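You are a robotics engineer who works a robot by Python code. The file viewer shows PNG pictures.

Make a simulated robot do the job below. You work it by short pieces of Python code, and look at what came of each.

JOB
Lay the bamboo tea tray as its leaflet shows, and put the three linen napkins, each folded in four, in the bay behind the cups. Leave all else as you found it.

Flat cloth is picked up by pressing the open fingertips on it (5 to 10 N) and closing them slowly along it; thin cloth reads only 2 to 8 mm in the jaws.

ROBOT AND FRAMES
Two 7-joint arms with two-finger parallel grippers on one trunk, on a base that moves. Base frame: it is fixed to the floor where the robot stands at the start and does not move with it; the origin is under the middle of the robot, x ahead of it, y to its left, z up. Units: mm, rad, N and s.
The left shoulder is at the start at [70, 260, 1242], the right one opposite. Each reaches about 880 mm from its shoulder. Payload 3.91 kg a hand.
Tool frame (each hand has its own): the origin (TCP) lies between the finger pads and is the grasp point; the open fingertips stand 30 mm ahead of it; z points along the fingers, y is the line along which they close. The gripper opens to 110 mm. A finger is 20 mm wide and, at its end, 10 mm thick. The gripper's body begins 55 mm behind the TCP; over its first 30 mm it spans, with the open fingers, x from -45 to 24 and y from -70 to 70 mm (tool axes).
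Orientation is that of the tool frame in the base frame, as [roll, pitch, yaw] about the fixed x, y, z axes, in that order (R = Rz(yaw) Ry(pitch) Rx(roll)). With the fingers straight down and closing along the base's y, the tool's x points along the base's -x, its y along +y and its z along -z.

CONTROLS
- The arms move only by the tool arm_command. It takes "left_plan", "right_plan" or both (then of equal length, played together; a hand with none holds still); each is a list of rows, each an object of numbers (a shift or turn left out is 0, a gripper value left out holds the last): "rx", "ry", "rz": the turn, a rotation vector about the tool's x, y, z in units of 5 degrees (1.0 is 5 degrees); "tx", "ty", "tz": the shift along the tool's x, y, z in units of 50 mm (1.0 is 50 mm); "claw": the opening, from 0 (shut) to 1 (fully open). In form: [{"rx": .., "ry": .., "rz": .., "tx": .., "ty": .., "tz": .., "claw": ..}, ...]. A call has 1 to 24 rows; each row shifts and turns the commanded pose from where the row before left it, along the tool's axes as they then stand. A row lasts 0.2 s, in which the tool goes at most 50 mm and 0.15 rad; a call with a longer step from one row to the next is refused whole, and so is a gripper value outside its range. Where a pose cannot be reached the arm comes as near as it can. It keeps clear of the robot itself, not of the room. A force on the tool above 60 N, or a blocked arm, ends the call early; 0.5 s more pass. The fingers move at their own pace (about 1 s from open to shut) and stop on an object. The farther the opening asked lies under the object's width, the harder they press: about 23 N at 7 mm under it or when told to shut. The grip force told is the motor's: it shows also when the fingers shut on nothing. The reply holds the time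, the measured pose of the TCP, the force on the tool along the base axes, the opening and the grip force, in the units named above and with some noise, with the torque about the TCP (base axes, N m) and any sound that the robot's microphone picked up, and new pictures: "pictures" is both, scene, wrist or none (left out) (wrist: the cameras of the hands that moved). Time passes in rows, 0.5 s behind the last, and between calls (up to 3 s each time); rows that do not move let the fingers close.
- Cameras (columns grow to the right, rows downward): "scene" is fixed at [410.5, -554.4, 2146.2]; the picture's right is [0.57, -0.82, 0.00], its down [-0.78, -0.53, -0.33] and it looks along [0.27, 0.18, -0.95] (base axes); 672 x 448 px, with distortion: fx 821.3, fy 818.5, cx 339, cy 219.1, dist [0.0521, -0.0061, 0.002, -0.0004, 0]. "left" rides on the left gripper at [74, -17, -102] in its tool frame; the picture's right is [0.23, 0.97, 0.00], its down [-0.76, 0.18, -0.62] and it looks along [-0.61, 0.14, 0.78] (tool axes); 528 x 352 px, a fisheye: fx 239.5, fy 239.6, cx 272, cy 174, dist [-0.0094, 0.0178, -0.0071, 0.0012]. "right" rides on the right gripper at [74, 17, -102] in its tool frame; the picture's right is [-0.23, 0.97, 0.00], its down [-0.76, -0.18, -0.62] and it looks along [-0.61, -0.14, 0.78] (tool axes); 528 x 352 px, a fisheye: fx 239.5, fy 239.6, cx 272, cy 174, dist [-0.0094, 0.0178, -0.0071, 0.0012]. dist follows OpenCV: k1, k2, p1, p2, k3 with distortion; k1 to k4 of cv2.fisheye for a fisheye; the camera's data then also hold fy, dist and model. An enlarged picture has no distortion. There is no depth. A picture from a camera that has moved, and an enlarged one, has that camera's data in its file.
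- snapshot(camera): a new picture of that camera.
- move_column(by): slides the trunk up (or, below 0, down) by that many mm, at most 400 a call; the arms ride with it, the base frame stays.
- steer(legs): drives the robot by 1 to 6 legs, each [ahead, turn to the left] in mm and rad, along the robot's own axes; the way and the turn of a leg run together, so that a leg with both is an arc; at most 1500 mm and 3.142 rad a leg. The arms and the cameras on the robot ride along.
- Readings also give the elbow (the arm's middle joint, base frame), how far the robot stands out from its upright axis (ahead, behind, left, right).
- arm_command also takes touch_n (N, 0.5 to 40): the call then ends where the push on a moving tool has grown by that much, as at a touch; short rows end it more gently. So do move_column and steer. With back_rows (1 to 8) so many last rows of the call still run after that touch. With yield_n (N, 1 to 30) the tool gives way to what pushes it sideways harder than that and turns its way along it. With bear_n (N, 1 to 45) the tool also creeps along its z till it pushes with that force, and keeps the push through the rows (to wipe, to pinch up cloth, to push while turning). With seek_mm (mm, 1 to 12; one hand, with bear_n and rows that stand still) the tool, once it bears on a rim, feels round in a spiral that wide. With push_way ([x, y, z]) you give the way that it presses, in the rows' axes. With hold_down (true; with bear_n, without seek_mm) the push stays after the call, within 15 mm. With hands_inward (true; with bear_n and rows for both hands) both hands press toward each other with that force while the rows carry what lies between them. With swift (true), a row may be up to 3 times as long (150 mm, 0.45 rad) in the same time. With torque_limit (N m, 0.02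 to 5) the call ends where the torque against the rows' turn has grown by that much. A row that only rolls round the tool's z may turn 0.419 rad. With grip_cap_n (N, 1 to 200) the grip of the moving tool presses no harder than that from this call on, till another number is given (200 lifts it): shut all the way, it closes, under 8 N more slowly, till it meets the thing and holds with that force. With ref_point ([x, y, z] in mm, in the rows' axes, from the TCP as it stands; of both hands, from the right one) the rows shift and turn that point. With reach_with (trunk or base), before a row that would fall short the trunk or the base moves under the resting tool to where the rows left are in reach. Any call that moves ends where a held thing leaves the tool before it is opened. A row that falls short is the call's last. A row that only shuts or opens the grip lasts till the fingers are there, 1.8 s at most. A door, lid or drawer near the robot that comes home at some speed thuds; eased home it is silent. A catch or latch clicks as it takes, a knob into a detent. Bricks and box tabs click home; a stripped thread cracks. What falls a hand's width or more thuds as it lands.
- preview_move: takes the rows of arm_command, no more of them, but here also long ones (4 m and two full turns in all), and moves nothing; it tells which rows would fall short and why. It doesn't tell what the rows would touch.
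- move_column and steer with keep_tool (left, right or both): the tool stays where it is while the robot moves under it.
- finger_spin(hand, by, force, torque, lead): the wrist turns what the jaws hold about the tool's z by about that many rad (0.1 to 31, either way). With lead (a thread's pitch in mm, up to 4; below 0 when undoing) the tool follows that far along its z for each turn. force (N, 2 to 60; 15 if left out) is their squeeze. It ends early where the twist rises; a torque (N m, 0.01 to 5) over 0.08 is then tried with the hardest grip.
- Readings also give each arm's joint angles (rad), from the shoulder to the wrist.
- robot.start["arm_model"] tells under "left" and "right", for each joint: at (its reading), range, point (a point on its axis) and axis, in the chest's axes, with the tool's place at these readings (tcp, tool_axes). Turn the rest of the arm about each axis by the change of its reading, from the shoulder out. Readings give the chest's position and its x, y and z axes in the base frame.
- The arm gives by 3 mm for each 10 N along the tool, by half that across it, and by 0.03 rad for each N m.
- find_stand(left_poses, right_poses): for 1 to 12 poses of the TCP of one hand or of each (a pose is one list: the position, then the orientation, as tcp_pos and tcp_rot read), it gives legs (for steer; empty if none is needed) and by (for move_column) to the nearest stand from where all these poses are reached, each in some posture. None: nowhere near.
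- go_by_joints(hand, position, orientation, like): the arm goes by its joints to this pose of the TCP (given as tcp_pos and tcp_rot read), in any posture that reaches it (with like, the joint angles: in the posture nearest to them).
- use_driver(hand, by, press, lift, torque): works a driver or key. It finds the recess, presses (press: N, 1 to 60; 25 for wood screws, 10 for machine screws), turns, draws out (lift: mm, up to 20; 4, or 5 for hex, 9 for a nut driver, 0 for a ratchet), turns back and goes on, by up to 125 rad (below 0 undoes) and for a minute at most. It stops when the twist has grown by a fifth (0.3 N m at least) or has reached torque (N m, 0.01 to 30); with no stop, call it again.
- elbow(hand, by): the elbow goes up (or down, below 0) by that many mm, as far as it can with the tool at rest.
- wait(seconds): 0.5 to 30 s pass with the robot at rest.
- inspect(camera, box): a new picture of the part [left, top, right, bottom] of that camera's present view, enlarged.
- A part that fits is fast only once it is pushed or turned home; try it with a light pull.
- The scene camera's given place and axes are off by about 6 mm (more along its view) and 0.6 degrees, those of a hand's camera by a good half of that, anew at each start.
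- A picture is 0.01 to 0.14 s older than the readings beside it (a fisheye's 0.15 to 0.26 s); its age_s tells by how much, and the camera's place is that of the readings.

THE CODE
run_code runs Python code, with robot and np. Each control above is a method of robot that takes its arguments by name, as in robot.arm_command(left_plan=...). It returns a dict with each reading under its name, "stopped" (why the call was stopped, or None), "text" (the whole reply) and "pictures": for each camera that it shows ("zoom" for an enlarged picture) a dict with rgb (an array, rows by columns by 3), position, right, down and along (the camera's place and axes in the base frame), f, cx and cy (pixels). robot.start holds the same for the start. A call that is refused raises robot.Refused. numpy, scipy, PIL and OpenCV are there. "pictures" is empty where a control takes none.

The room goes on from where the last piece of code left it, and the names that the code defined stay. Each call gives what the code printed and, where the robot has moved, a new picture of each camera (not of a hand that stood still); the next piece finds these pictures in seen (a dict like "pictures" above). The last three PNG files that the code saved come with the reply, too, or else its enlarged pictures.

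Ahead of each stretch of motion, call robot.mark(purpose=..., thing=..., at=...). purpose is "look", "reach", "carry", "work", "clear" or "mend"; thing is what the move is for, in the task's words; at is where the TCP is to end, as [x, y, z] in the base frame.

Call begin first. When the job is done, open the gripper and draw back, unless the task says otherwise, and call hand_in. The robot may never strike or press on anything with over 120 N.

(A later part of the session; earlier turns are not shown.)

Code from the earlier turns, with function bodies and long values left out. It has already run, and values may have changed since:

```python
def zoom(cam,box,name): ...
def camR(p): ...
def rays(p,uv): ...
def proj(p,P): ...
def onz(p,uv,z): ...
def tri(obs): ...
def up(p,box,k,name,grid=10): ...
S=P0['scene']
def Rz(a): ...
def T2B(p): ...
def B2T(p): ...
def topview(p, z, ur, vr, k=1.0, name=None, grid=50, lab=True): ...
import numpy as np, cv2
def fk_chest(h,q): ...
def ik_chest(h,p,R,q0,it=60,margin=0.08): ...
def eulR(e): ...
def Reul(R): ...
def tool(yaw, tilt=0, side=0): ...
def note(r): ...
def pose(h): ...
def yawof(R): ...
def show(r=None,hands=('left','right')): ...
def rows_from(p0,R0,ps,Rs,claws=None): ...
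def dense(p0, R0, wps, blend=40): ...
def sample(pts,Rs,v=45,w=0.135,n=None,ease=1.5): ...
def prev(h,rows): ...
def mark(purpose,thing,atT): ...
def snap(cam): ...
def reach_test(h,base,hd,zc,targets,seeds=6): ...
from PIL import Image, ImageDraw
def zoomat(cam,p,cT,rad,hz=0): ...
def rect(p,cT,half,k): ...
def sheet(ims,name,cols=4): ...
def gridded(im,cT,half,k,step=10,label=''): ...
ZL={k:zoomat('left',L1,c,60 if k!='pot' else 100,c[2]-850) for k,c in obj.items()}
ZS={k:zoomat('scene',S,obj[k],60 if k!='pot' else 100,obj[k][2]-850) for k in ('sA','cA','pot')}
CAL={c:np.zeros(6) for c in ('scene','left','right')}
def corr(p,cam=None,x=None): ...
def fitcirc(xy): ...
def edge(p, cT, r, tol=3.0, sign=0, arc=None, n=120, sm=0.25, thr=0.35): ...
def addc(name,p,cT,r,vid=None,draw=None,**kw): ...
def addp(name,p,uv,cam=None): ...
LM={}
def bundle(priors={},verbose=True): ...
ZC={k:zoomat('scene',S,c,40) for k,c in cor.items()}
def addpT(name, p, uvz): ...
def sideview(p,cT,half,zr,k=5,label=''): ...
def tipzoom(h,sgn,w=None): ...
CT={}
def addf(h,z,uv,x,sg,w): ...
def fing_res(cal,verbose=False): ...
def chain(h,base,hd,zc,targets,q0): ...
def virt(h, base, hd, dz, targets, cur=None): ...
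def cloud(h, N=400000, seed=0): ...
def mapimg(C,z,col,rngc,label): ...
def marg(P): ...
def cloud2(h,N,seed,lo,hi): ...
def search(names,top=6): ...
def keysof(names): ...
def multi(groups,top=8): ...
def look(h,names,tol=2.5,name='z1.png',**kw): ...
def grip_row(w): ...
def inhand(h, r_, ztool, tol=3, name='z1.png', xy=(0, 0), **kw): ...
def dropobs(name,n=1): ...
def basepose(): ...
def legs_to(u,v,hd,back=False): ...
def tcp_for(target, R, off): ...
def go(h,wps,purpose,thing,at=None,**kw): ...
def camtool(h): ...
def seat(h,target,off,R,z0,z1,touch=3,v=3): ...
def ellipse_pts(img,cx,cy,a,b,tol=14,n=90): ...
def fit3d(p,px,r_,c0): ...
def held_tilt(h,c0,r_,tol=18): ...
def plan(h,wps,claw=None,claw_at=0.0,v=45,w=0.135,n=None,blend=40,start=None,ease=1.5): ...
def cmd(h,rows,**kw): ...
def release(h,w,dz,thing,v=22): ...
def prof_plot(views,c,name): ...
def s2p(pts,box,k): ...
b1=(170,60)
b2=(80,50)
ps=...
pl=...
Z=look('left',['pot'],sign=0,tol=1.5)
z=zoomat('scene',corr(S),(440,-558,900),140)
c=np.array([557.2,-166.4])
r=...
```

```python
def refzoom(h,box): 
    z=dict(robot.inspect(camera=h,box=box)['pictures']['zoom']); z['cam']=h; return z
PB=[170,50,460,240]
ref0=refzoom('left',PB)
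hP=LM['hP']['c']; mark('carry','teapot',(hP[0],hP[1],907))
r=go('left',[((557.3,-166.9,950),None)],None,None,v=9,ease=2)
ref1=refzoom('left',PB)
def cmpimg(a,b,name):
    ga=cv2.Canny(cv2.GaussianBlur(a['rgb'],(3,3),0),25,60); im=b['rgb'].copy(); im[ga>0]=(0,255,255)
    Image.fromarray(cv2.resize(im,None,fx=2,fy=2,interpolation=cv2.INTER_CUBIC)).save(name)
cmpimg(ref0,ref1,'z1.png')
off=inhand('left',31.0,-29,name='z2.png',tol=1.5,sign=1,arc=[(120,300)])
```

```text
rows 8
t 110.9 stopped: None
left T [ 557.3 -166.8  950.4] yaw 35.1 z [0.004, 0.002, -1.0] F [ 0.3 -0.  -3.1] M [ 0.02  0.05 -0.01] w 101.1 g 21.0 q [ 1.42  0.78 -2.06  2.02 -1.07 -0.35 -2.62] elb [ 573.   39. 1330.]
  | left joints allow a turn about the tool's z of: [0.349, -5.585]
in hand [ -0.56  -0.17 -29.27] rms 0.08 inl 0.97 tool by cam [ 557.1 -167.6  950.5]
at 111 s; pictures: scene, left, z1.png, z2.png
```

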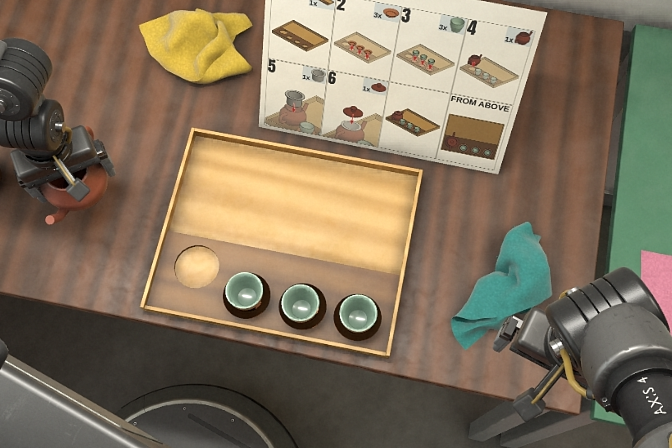

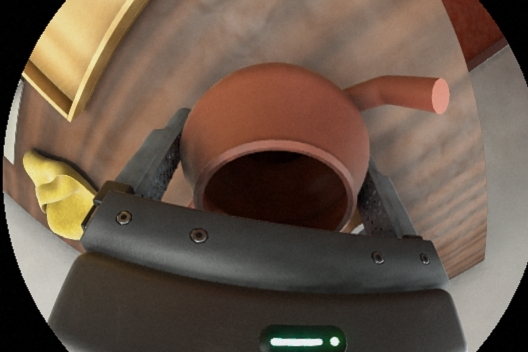

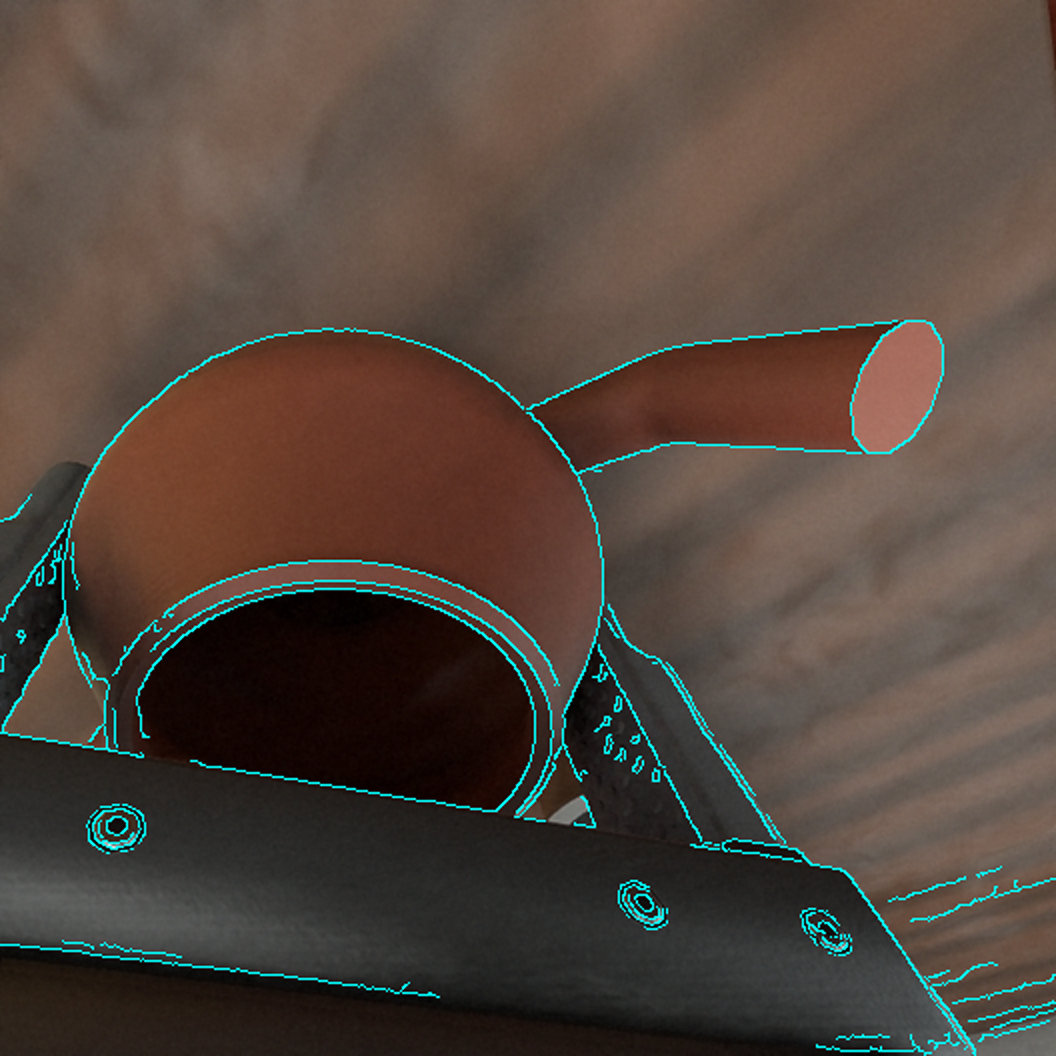

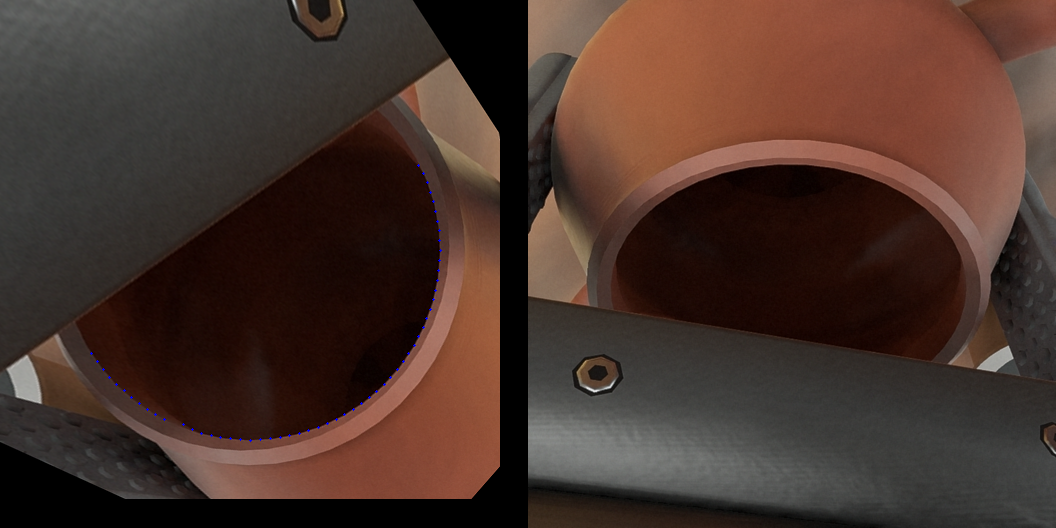

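```python
R=tool(215.7); xy=tcp_for(hP,R,off)
r=go('left',[((535,-280,952),tool(125),60),((xy[0],xy[1],945),R)],None,None,w=0.145,n=24,ease=2)
ref2=refzoom('left',PB); cmpimg(ref0,ref2,'z1.png')
LM['k1']=dict(c=np.array([440.08,-468.19,908.8]),r=29.1,rg='cup',zg='k'); addc('k1',z,LM['k1']['c'],29.1,tol=1.5,sign=-1)
LM['k2']['zg']='k'
print(camtool('left')[0])
```

```text
rows 24
t 116.2 stopped: None
left T [ 474.6 -376.8  946. ] yaw -144.5 z [-0.001, -0.002, -1.0] F [ 0.1 -0.  -2.8] M [0.01 0.02 0.  ] w 101.1 g 21.5 q [ 1.34  0.17 -1.95  1.9  -1.24 -0.35  1.06] elb [ 589. -186. 1290.]
  | left joints allow a turn about the tool's z of: [4.189, -1.92]
k1     scene c=[ 440.08 -468.19] r=29.05 z=908.8 inl=1.00
[ 476.69 -376.74  946.18]
at 116 s; pictures: scene, left, z1.png
```

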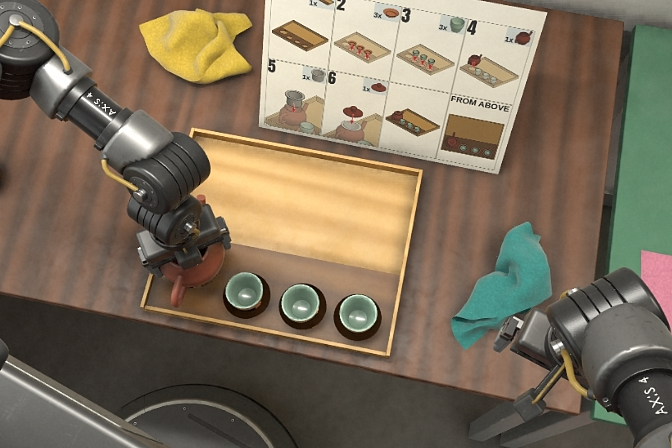

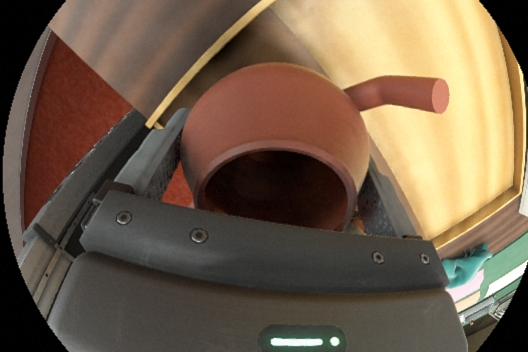

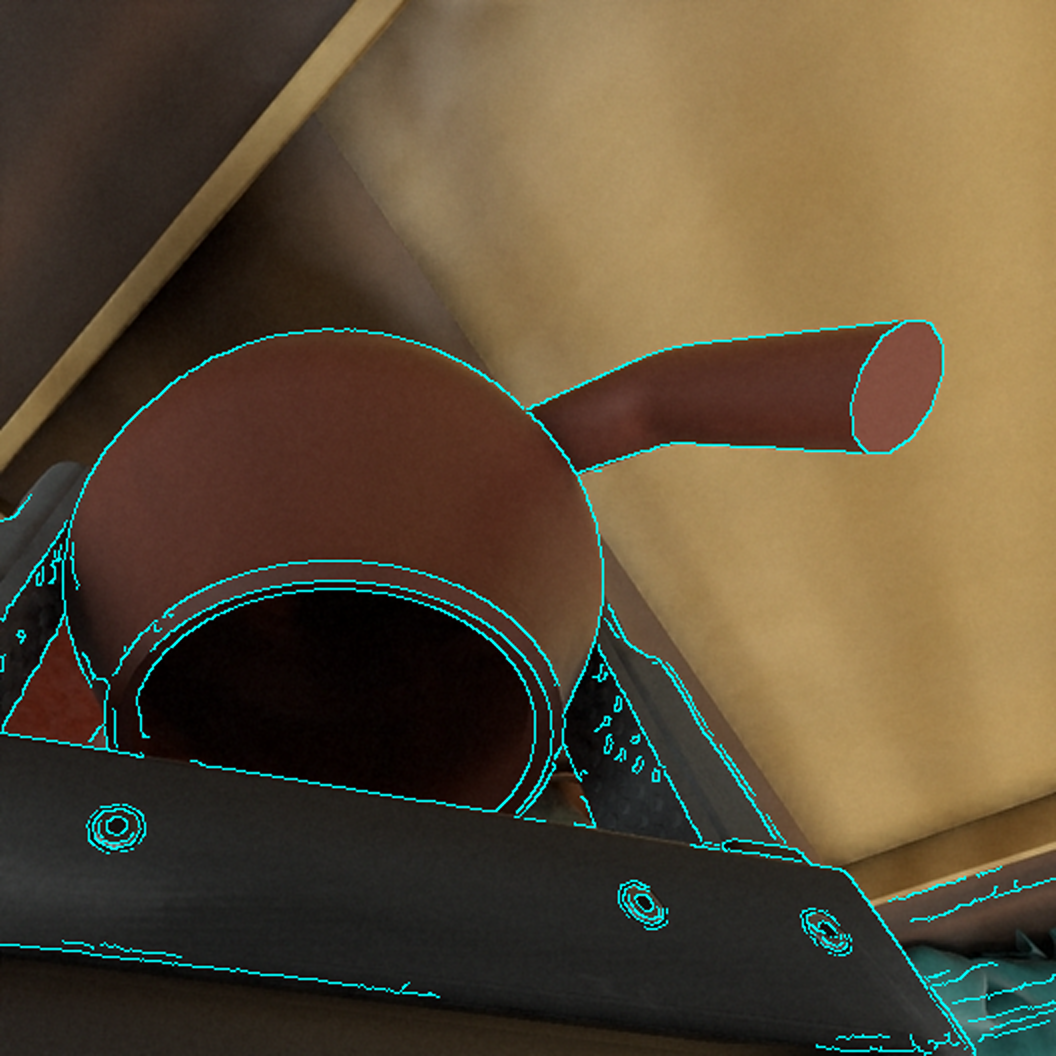

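```python
CT['left']=(np.array([73.8,-17.3,-102.0]),CT['left'][1]); CT['right']=(np.array([73.8,17.3,-102.0]),CT['right'][1])
bundle(); fing_res(CAL,True)
off=inhand('left',31.0,-29,name='z2.png',tol=1.5,sign=1,arc=[(300,120)])
cam=dict(snap('left'),cam='left'); ims=[]; ZF={}
for k in ('FL',):
    ZF[k]=zoomat('left',corr(cam),LM[k]['c'],35); ims.append(gridded(rect(corr(ZF[k]),LM[k]['c'],25,8),LM[k]['c'],25,8,5,label=k))
c_=np.array([525,-314,865.5]); ZF['e']=zoomat('left',corr(cam),c_,35); ims.append(gridded(rect(corr(ZF['e']),c_,25,8),c_,25,8,5,label='insert edge L'))
zs_=zoomat('scene',corr(S),(525,-600,865.5),40); ims.append(gridded(rect(corr(zs_),(525,-600,865.5),25,8),(525,-600,865.5),25,8,5,label='insert edge S'))
ims.append(gridded(rect(corr(ZC['FL']),LM['FL']['c'],25,8),LM['FL']['c'],25,8,5,label='FL S'))
sheet(ims,'z1.png',2)
```

```text
scene [-5.1  -1.15  7.19 -0.28 -1.51 -5.65] sd [1.58 1.67 0.66 2.23 2.15 1.36]
left [-2.41  0.25  8.32 -1.63 -1.38  2.64] sd [1.05 0.82 0.71 0.19 0.27 0.55]
right [ 5.04  0.87 -7.85 -0.3  -1.9  -1.84] sd [2.01 1.83 1.25 0.4  0.44 0.76]
hP     [ 474.5 -376.5  866.1] r 36.2 sd [0.3 0.3 0.7] rms [0.3, 1.2, 0.5, 0.4]
h1     [ 441.7 -468.6  866.1] r 27.28 sd [0.3 0.3 0.7] rms [0.3, 0.5, 0.3]
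h2     [ 441.7 -558.6  866.1] r 27.28 sd [0.4 0.3 0.7] rms [0.3, 0.3, 0.4]
h3     [ 442.  -648.6  866.1] r 27.28 sd [0.4 0.3 0.7] rms [0.4, 0.5, 0.5]
sA     [687.    6.  865.8] r 37.95 sd [0.3 0.3 0.6] rms [0.5, 0.5, 0.6, 0.4]
sB     [778.7 151.1 865.8] r 37.95 sd [0.3 0.4 0.6] rms [0.4, 0.3]
sC     [683.7 311.3 865.8] r 37.95 sd [0.3 0.5 0.6] rms [0.3, 0.4]
cA     [ 782.6 -132.1  898. ] r 29.1 sd [0.3 0.3 0.6] rms [0.3, 0.2, 0.1]
cB     [516.3 161.8 898. ] r 29.1 sd [0.3 0.3 0.6] rms [0.2, 0.9, 0.2, 0.2]
cC     [627.5 152.6 898. ] r 29.1 sd [0.3 0.3 0.6] rms [0.2, 0.7, 0.1]
str    [560.9  16.  896.3] r 36.97 sd [0.3 0.3 0.6] rms [0.2, 0.3, 0.2]
lid    [792.6 260.7 860.8] r 35.07 sd [0.7 0.5 0.9] rms [0.2, 0.1]
pot    [ 557.1 -167.3  930.2] r 34.97 sd [0.3 0.3 0.6] rms [0.2, 0.2, 0.2]
FL     [ 389.1 -308.   877.4] r 0 sd [1.  1.1 1.2] rms [0.3, 0.6]
BL     [ 709.8 -307.5  877.4] r 0 sd [0.9 0.9 1.2] rms [0.2, 0.0, 0.4]
BR     [ 710.5 -708.6  877.4] r 0 sd [1.3 1.1 1.2] rms [0.0]
FR     [ 390.7 -709.   877.4] r 0 sd [1.1 1.1 1.2] rms [0.2, 0.5]
t3     [ 441.4 -648.4  874.3] r 37.95 sd [0.4 0.3 0.7] rms [0.4, 0.4]
t2     [ 441.6 -559.4  874.3] r 37.95 sd [0.4 0.3 0.7] rms [0.5, 0.3]
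k2     [ 438.5 -557.9  910.2] r 29.1 sd [0.4 0.3 0.8] rms [0.3, 0.1]
k1     [ 440.7 -468.3  910.2] r 29.1 sd [0.4 0.3 0.8] rms [0.2]
view offsets [[-0.0, -0.1, -0.0, 0.2, 0.0, -0.1], [-0.1, 0.0, 0.0, -0.1, -0.2, 0.0], [0.2, -0.2, -0.3, 0.2, 0.2, -0.1], [0.5, 0.3, -0.1, -0.2, 0.3, 0.0]]
delta 1.2487715099675378 [ 0.24  0.27  0.95  0.23 -0.09  0.42  0.2   0.98 -0.74 -0.28  0.38 -0.03 -0.38 -0.08 -0.44  0.19 -0.07  0.08  1.12  0.74 -0.28 -0.11  0.14 -0.02 -0.64]
in hand [  1.92  -1.8  -32.15] rms 0.15 inl 0.65 tool by cam [ 475.6 -377.2  946.1]
at 116 s; pictures: z2.png, z1.png
```

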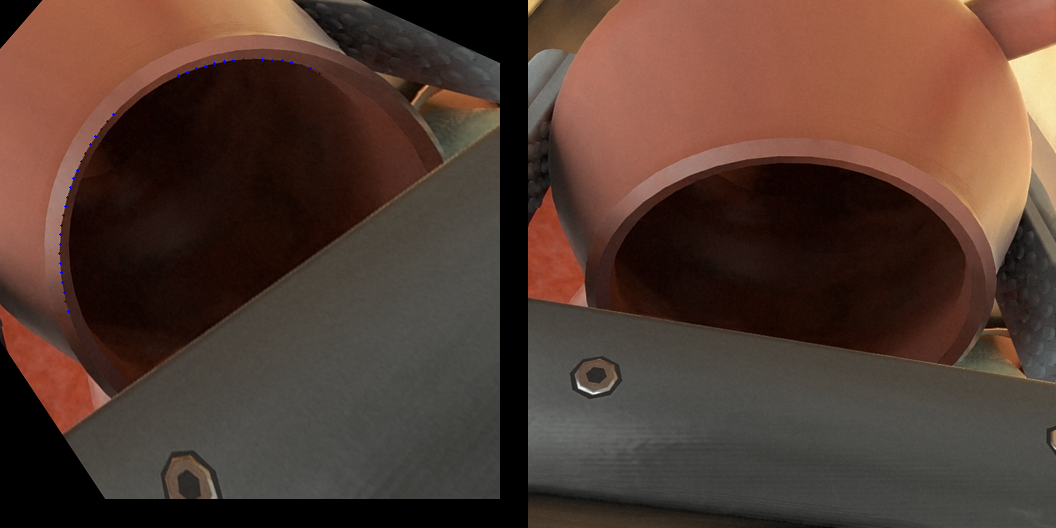

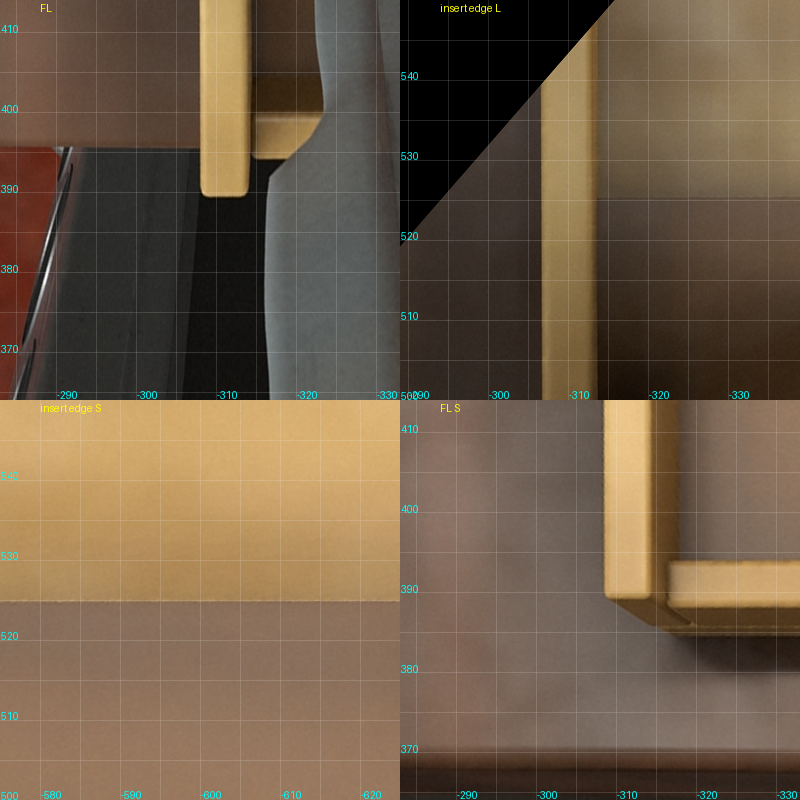

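```python
o1=inhand('left',35.0,-29.8,name='z1.png',tol=1.0,sign=-1,arc=[(310,110)],xy=(0.5,0))
o2=inhand('left',31.0,-29.3,name='z2.png',tol=0.6,sign=1,arc=[(310,110)],xy=(0.5,0))
```

```text
in hand [  2.18  -0.62 -33.85] rms 0.16 inl 0.77 tool by cam [ 475.6 -377.2  946.1]
in hand [ -0.03  -0.51 -27.91] rms 0.18 inl 0.75 tool by cam [ 475.6 -377.2  946.1]
at 116 s; pictures: z1.png, z2.png
```

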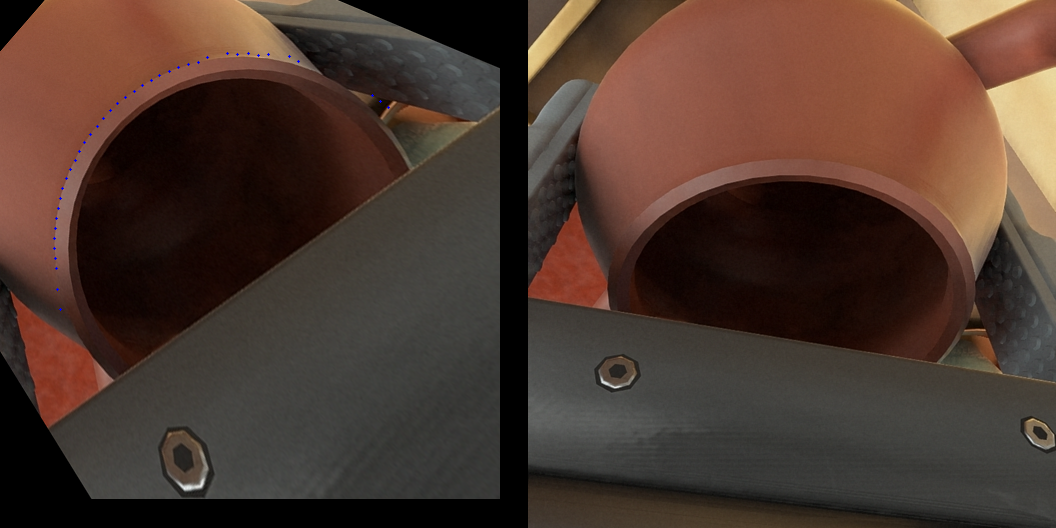

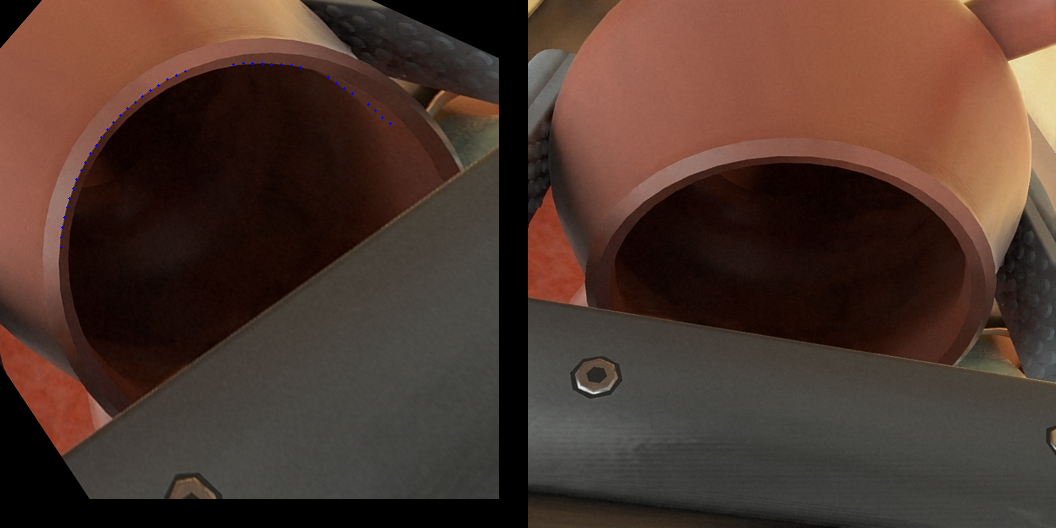

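```python
off=np.array([0.35,-0.1,0]); hP=LM['hP']['c']
pc,Rt=camtool('left'); pm=B2T(pose('left')[0]); now=pc+B2T(Rt@off); d=hP[:2]-now[:2]; print(d)
xy=pm[:2]+d
rows=plan('left',[((xy[0],xy[1],930),tool(215.7),5),((xy[0],xy[1],919),None)],v=9,ease=0)
rows+=plan('left',[((xy[0],xy[1],903),None)],v=2.7,ease=0,start=(T2B((xy[0],xy[1],919)),tool(215.7)))
r=cmd('left',rows,touch_n=5); show(r,['left']); print(camtool('left')[0])
ref3=refzoom('left',PB); cmpimg(ref0,ref3,'z1.png')
```

```text
[-1.29  0.43]
t 119.0 stopped: stopped in row 10 (left hand): the force on the tool changed by as much as was asked; the commanded pose now lies on the row's line, as far along as the tool got
left T [ 473.8 -375.7  908.2] yaw -144.1 z [-0.001, -0.002, -1.0] F [ 0.3 -0.3 -2.8] M [0.04 0.04 0.01] w 101.1 g 20.9 q [ 1.26  0.17 -1.98  1.8  -1.19 -0.4   0.98] elb [ 580. -185. 1262.]
  | left joints allow a turn about the tool's z of: [4.189, -2.094]
  | stopped in row 10 (left hand): the force on the tool changed by as much as was asked; the commanded pose now lies on the row's line, as far along as the tool got
[ 474.72 -376.26  908.39]
at 119 s; pictures: scene, left, z1.png
```

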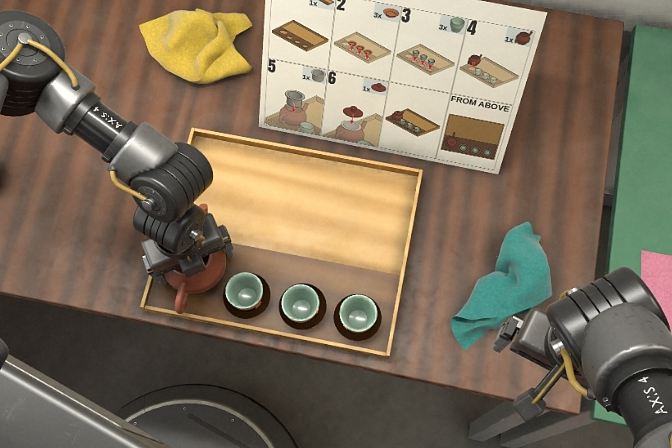

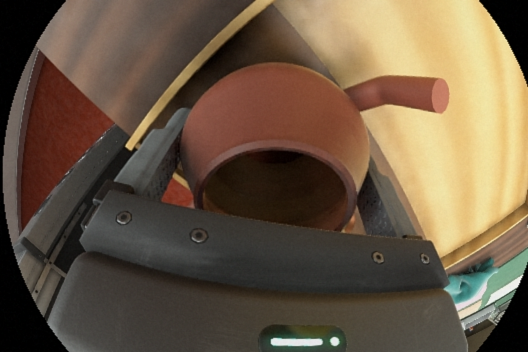

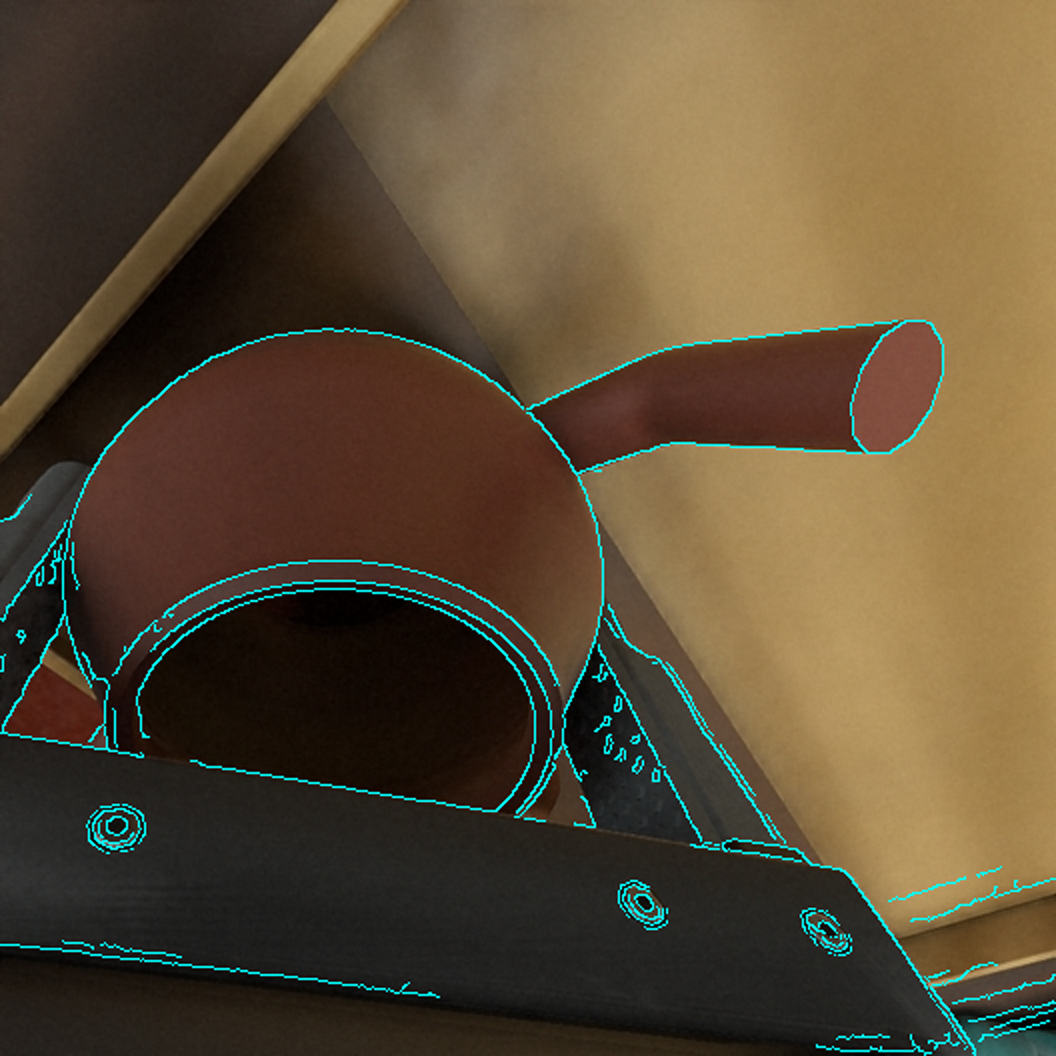

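```python
r=release('left',110,72,'teapot'); show(r,['left'])
c=LM['str']['c']
r=go('left',[((505,-290,995),None,60),((c[0],c[1]-15,975),tool(215),40),((c[0],c[1],940),None)],'reach','strainer',at=(c[0],c[1],913),claw=92,claw_at=0.3,v=45,ease=2.5,tail=[{}])
Z=look('left',['str'],tol=1.5)
z=zoomat('scene',corr(S),(474,-376,920),110); Image.fromarray(z['rgb']).save('z3.png')
print(edge(corr(z),(474.5,-376.5,938.2),35,tol=1.5)[1:],edge(corr(z),(474.5,-376.5,938.2),31,tol=1.5,sign=1)[1:])
print(camtool('left')[0])
```

```text
t 121.0 stopped: None
left T [ 473.2 -376.   980.5] yaw -144.0 z [-0.001, -0.002, -1.0] F [ 0.2 -0.2  0. ] M [ 0.03  0.03 -0.01] w 110.0 g 0.0 q [ 1.44  0.16 -1.96  1.99 -1.24 -0.29  1.16] elb [ 596. -192. 1327.]
  | left joints allow a turn about the tool's z of: [4.189, -1.745]
rows 13
t 123.9 stopped: None
left T [561.8  16.6 939.2] yaw -145.2 z [-0.004, -0.002, -1.0] F [ 0.2 -0.2 -0.1] M [0.02 0.02 0.  ] w 92.0 g 0.0 q [ 1.4   1.24 -2.11  1.91 -0.91 -0.27 -0.07] elb [ 469.  178. 1349.]
  | left joints allow a turn about the tool's z of: [2.967, -2.967]
str    left  c=[562.15  16.89] r=37.04 z=896.3 inl=0.99
(array([ 473.64, -376.7 ]), np.float64(35.045704313697016), np.float64(0.975)) (array([ 473.63, -376.68]), np.float64(30.9591266505202), np.float64(0.9083333333333333))
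[562.66  15.99 939.34]
at 124 s; pictures: scene, left, z1.png, z3.png
```

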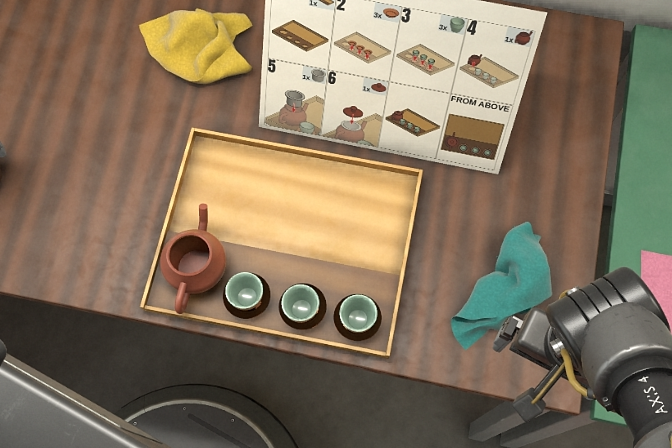

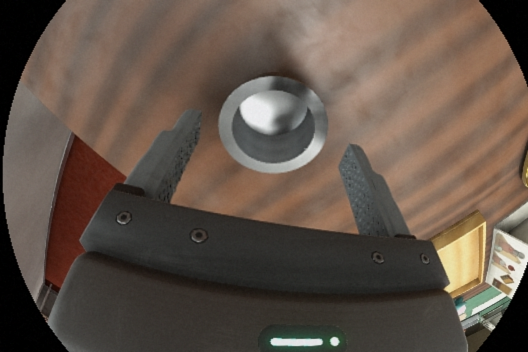

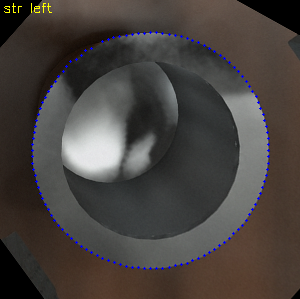

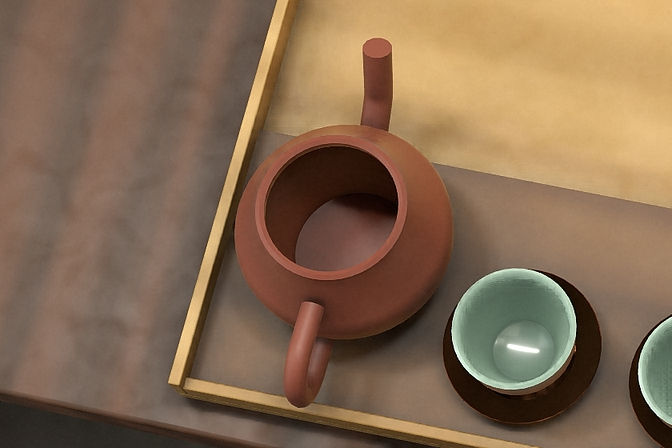

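```python
LM['potT']=dict(c=np.array([473.64,-376.7,938.2]),r=35.,rg='pot'); addc('potT',z,LM['potT']['c'],35,tol=1.0)
bundle(priors={('potT','z'):(938.3,0.8)},verbose=False); print(CAL,{k:LM[k]['c'].round(1) for k in ('str','potT','hP','lid')})
W=np.array([1.0,-0.45,0.15])
c=LM['str']['c'][:2]-W[:2]
r=go('left',[((c[0],c[1],913),tool(215))],None,None,v=14,tail=[grip_row(65),{}])
off=inhand('left',37.0,16.7,name='z2.png',tol=1.5)
SB=[180,50,370,220]; ref0=refzoom('left',SB)
pt=LM['potT']['c']; mark('carry','strainer',(pt[0],pt[1],960))
r=go('left',[((c[0],c[1],945),None)],None,None,v=9,ease=1.5)
ref1=refzoom('left',SB); cmpimg(ref0,ref1,'z1.png')
```

```text
potT   scene c=[ 473.65 -376.7 ] r=35.05 z=938.2 inl=0.97
{'scene': array([-5.26, -1.1 ,  7.39, -0.25, -1.5 , -5.34]), 'left': array([-2.4 ,  0.01,  8.55, -1.71, -1.42,  3.16]), 'right': array([ 4.97,  0.44, -7.7 , -0.36, -1.95, -1.39])} {'str': array([561.2,  16.3, 895.8]), 'potT': array([ 473.9, -376.6,  938.4]), 'hP': array([ 474.8, -376.4,  865.7]), 'lid': array([792.8, 261.1, 860.3])}
rows 6
t 126.3 stopped: None
left T [560.3  16.5 912.9] yaw -145.1 z [-0.001, -0.002, -1.0] F [0.1 0.1 0.2] M [ 0.02  0.04 -0.01] w 72.1 g 22.6 q [ 1.33  1.21 -2.12  1.86 -0.83 -0.28 -0.1 ] elb [ 476.  170. 1336.]
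  | left joints allow a turn about the tool's z of: [2.967, -3.142]
in hand [ 0.93 -0.19 17.08] rms 0.10 inl 0.92 tool by cam [561.4  16.  913.1]
rows 6
t 127.8 stopped: None
left T [559.9  16.9 945.1] yaw -145.1 z [-0.001, -0.002, -1.0] F [ 0.2 -0.3 -0.8] M [0.06 0.03 0.  ] w 72.1 g 22.6 q [ 1.4   1.25 -2.09  1.93 -0.94 -0.27 -0.06] elb [ 465.  181. 1350.]
  | left joints allow a turn about the tool's z of: [2.967, -2.967]
at 128 s; pictures: scene, left, z2.png, z1.png
```

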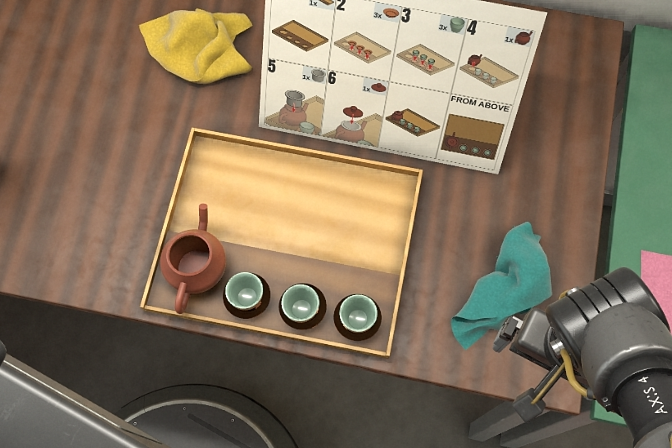

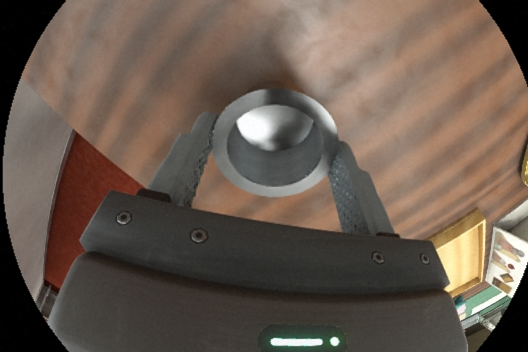

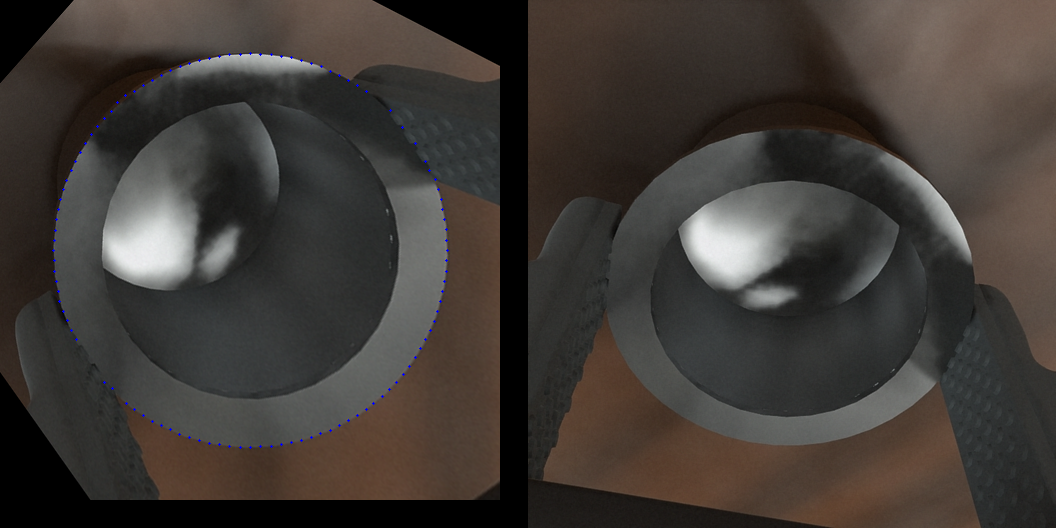

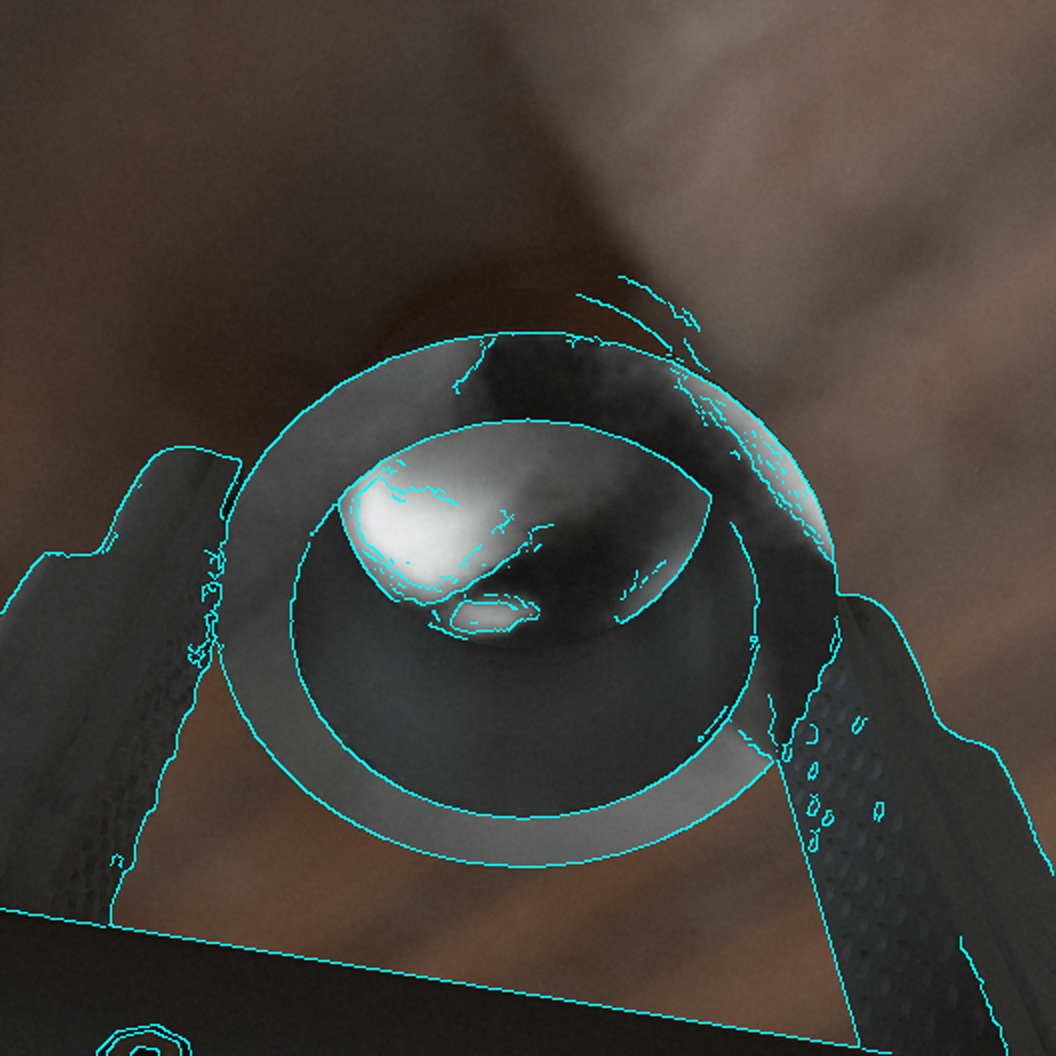

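```python
R=tool(215); xy=tcp_for(pt,R,off)-W[:2]
r=go('left',[((558,0,985),None,30),((500,-280,1030),None,80),((xy[0],xy[1],1030),R,18),((xy[0],xy[1],1007),None)],None,None,v=26,ease=2.5)
ref2=refzoom('left',SB); cmpimg(ref0,ref2,'z1.png')
print(camtool('left')[0])
cam=dict(snap('left'),cam='left'); zz=zoomat('left',corr(cam),pt,48)
sheet([gridded(rect(corr(zz),pt,45,6),pt,45,6,5),zz['rgb']],'z2.png')
```

```text
rows 20
t 132.3 stopped: None
left T [ 471.9 -376.6 1006.6] yaw -145.1 z [-0.002, -0.004, -1.0] F [ 0.3 -0.1 -0.5] M [0.03 0.03 0.  ] w 72.1 g 22.8 q [ 1.54  0.14 -2.    2.05 -1.19 -0.22  1.21] elb [ 599. -200. 1362.]
  | left joints allow a turn about the tool's z of: [4.189, -1.745]
[ 472.78 -377.19 1006.61]
at 132 s; pictures: scene, left, z1.png, z2.png
```

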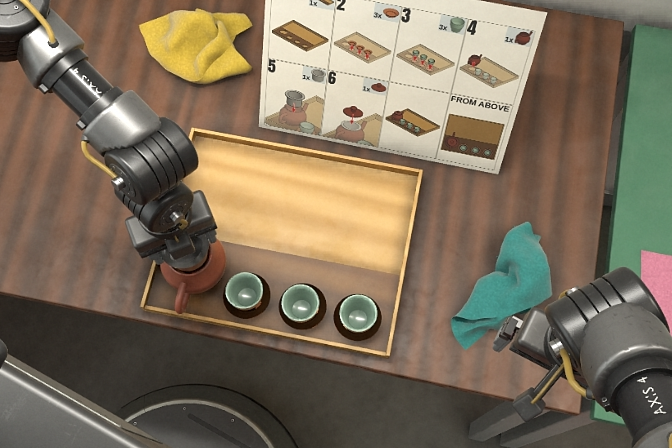

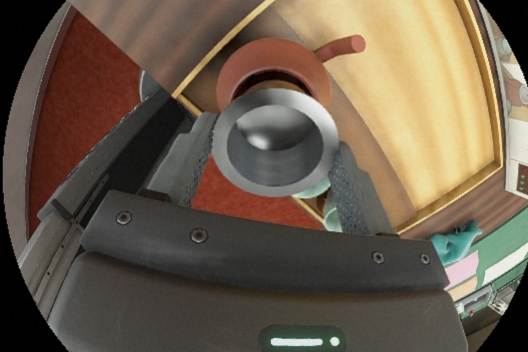

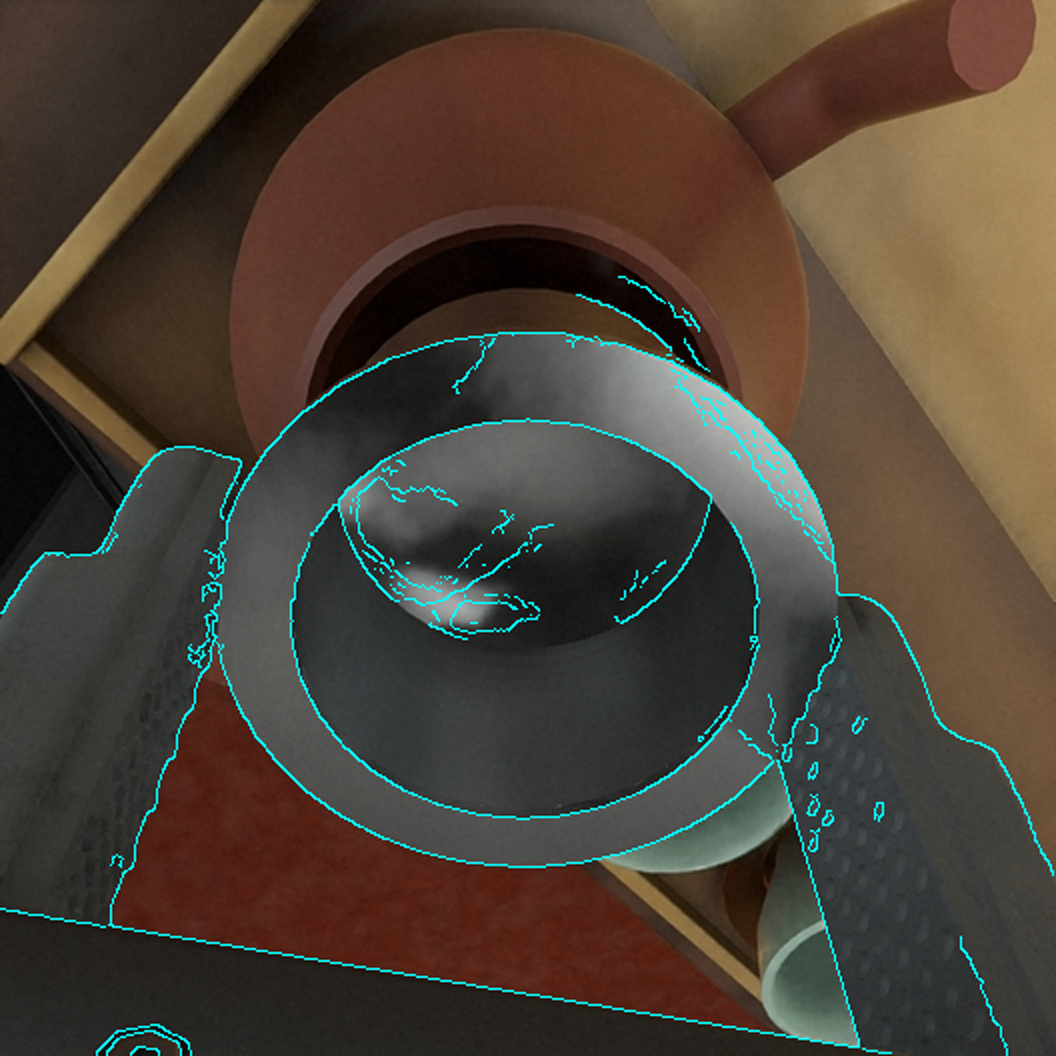

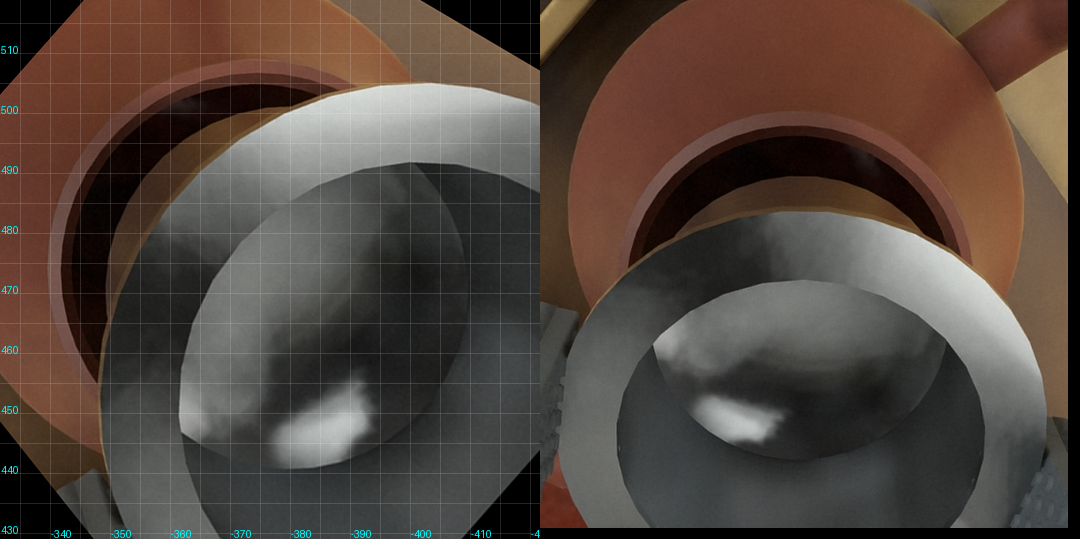

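```python
r=note(robot.wait(seconds=0.5))
cam=dict(snap('left'),cam='left'); zz=zoomat('left',corr(cam),pt,48); zc=corr(zz); print(camtool('left')[0])
print('outer',edge(zc,(474.2,-374.8,938.4),35,tol=0.8,arc=[(-15,105)],thr=0.25)[1:])
print('inner',edge(zc,(474.0,-374.8,938.4),31,tol=0.8,sign=1,arc=[(-15,105)],thr=0.25)[1:])
zb=B2T(pose('left')[0])[2]-61.5
sheet([gridded(rect(zc,(474,-376,938.4),45,6),(474,-376,938.4),45,6,5),gridded(rect(zc,(474,-376,zb),45,6),(474,-376,zb),45,6,5)],'z2.png')
ZF['FL2']=zoomat('left',corr(cam),LM['FL']['c'],35); sheet([gridded(rect(corr(ZF['FL2']),LM['FL']['c'],25,8),LM['FL']['c'],25,8,5)],'z1.png'); print(LM['FL']['c'])
off=inhand('left',37.0,16.7,name='z3.png',tol=1.5)
```

```text
[ 472.8 -377.5 1006.8]
outer (array([ 474.92, -375.59]), np.float64(34.98624101049461), np.float64(1.0))
inner (array([ 474.67, -374.05]), np.float64(31.241520078895356), np.float64(0.675))
[ 389.36 -307.84  876.9 ]
in hand [ 0.89 -0.21 17.08] rms 0.09 inl 0.88 tool by cam [ 472.8 -377.5 1006.8]
at 133 s; pictures: scene, z2.png, z1.png, z3.png
```

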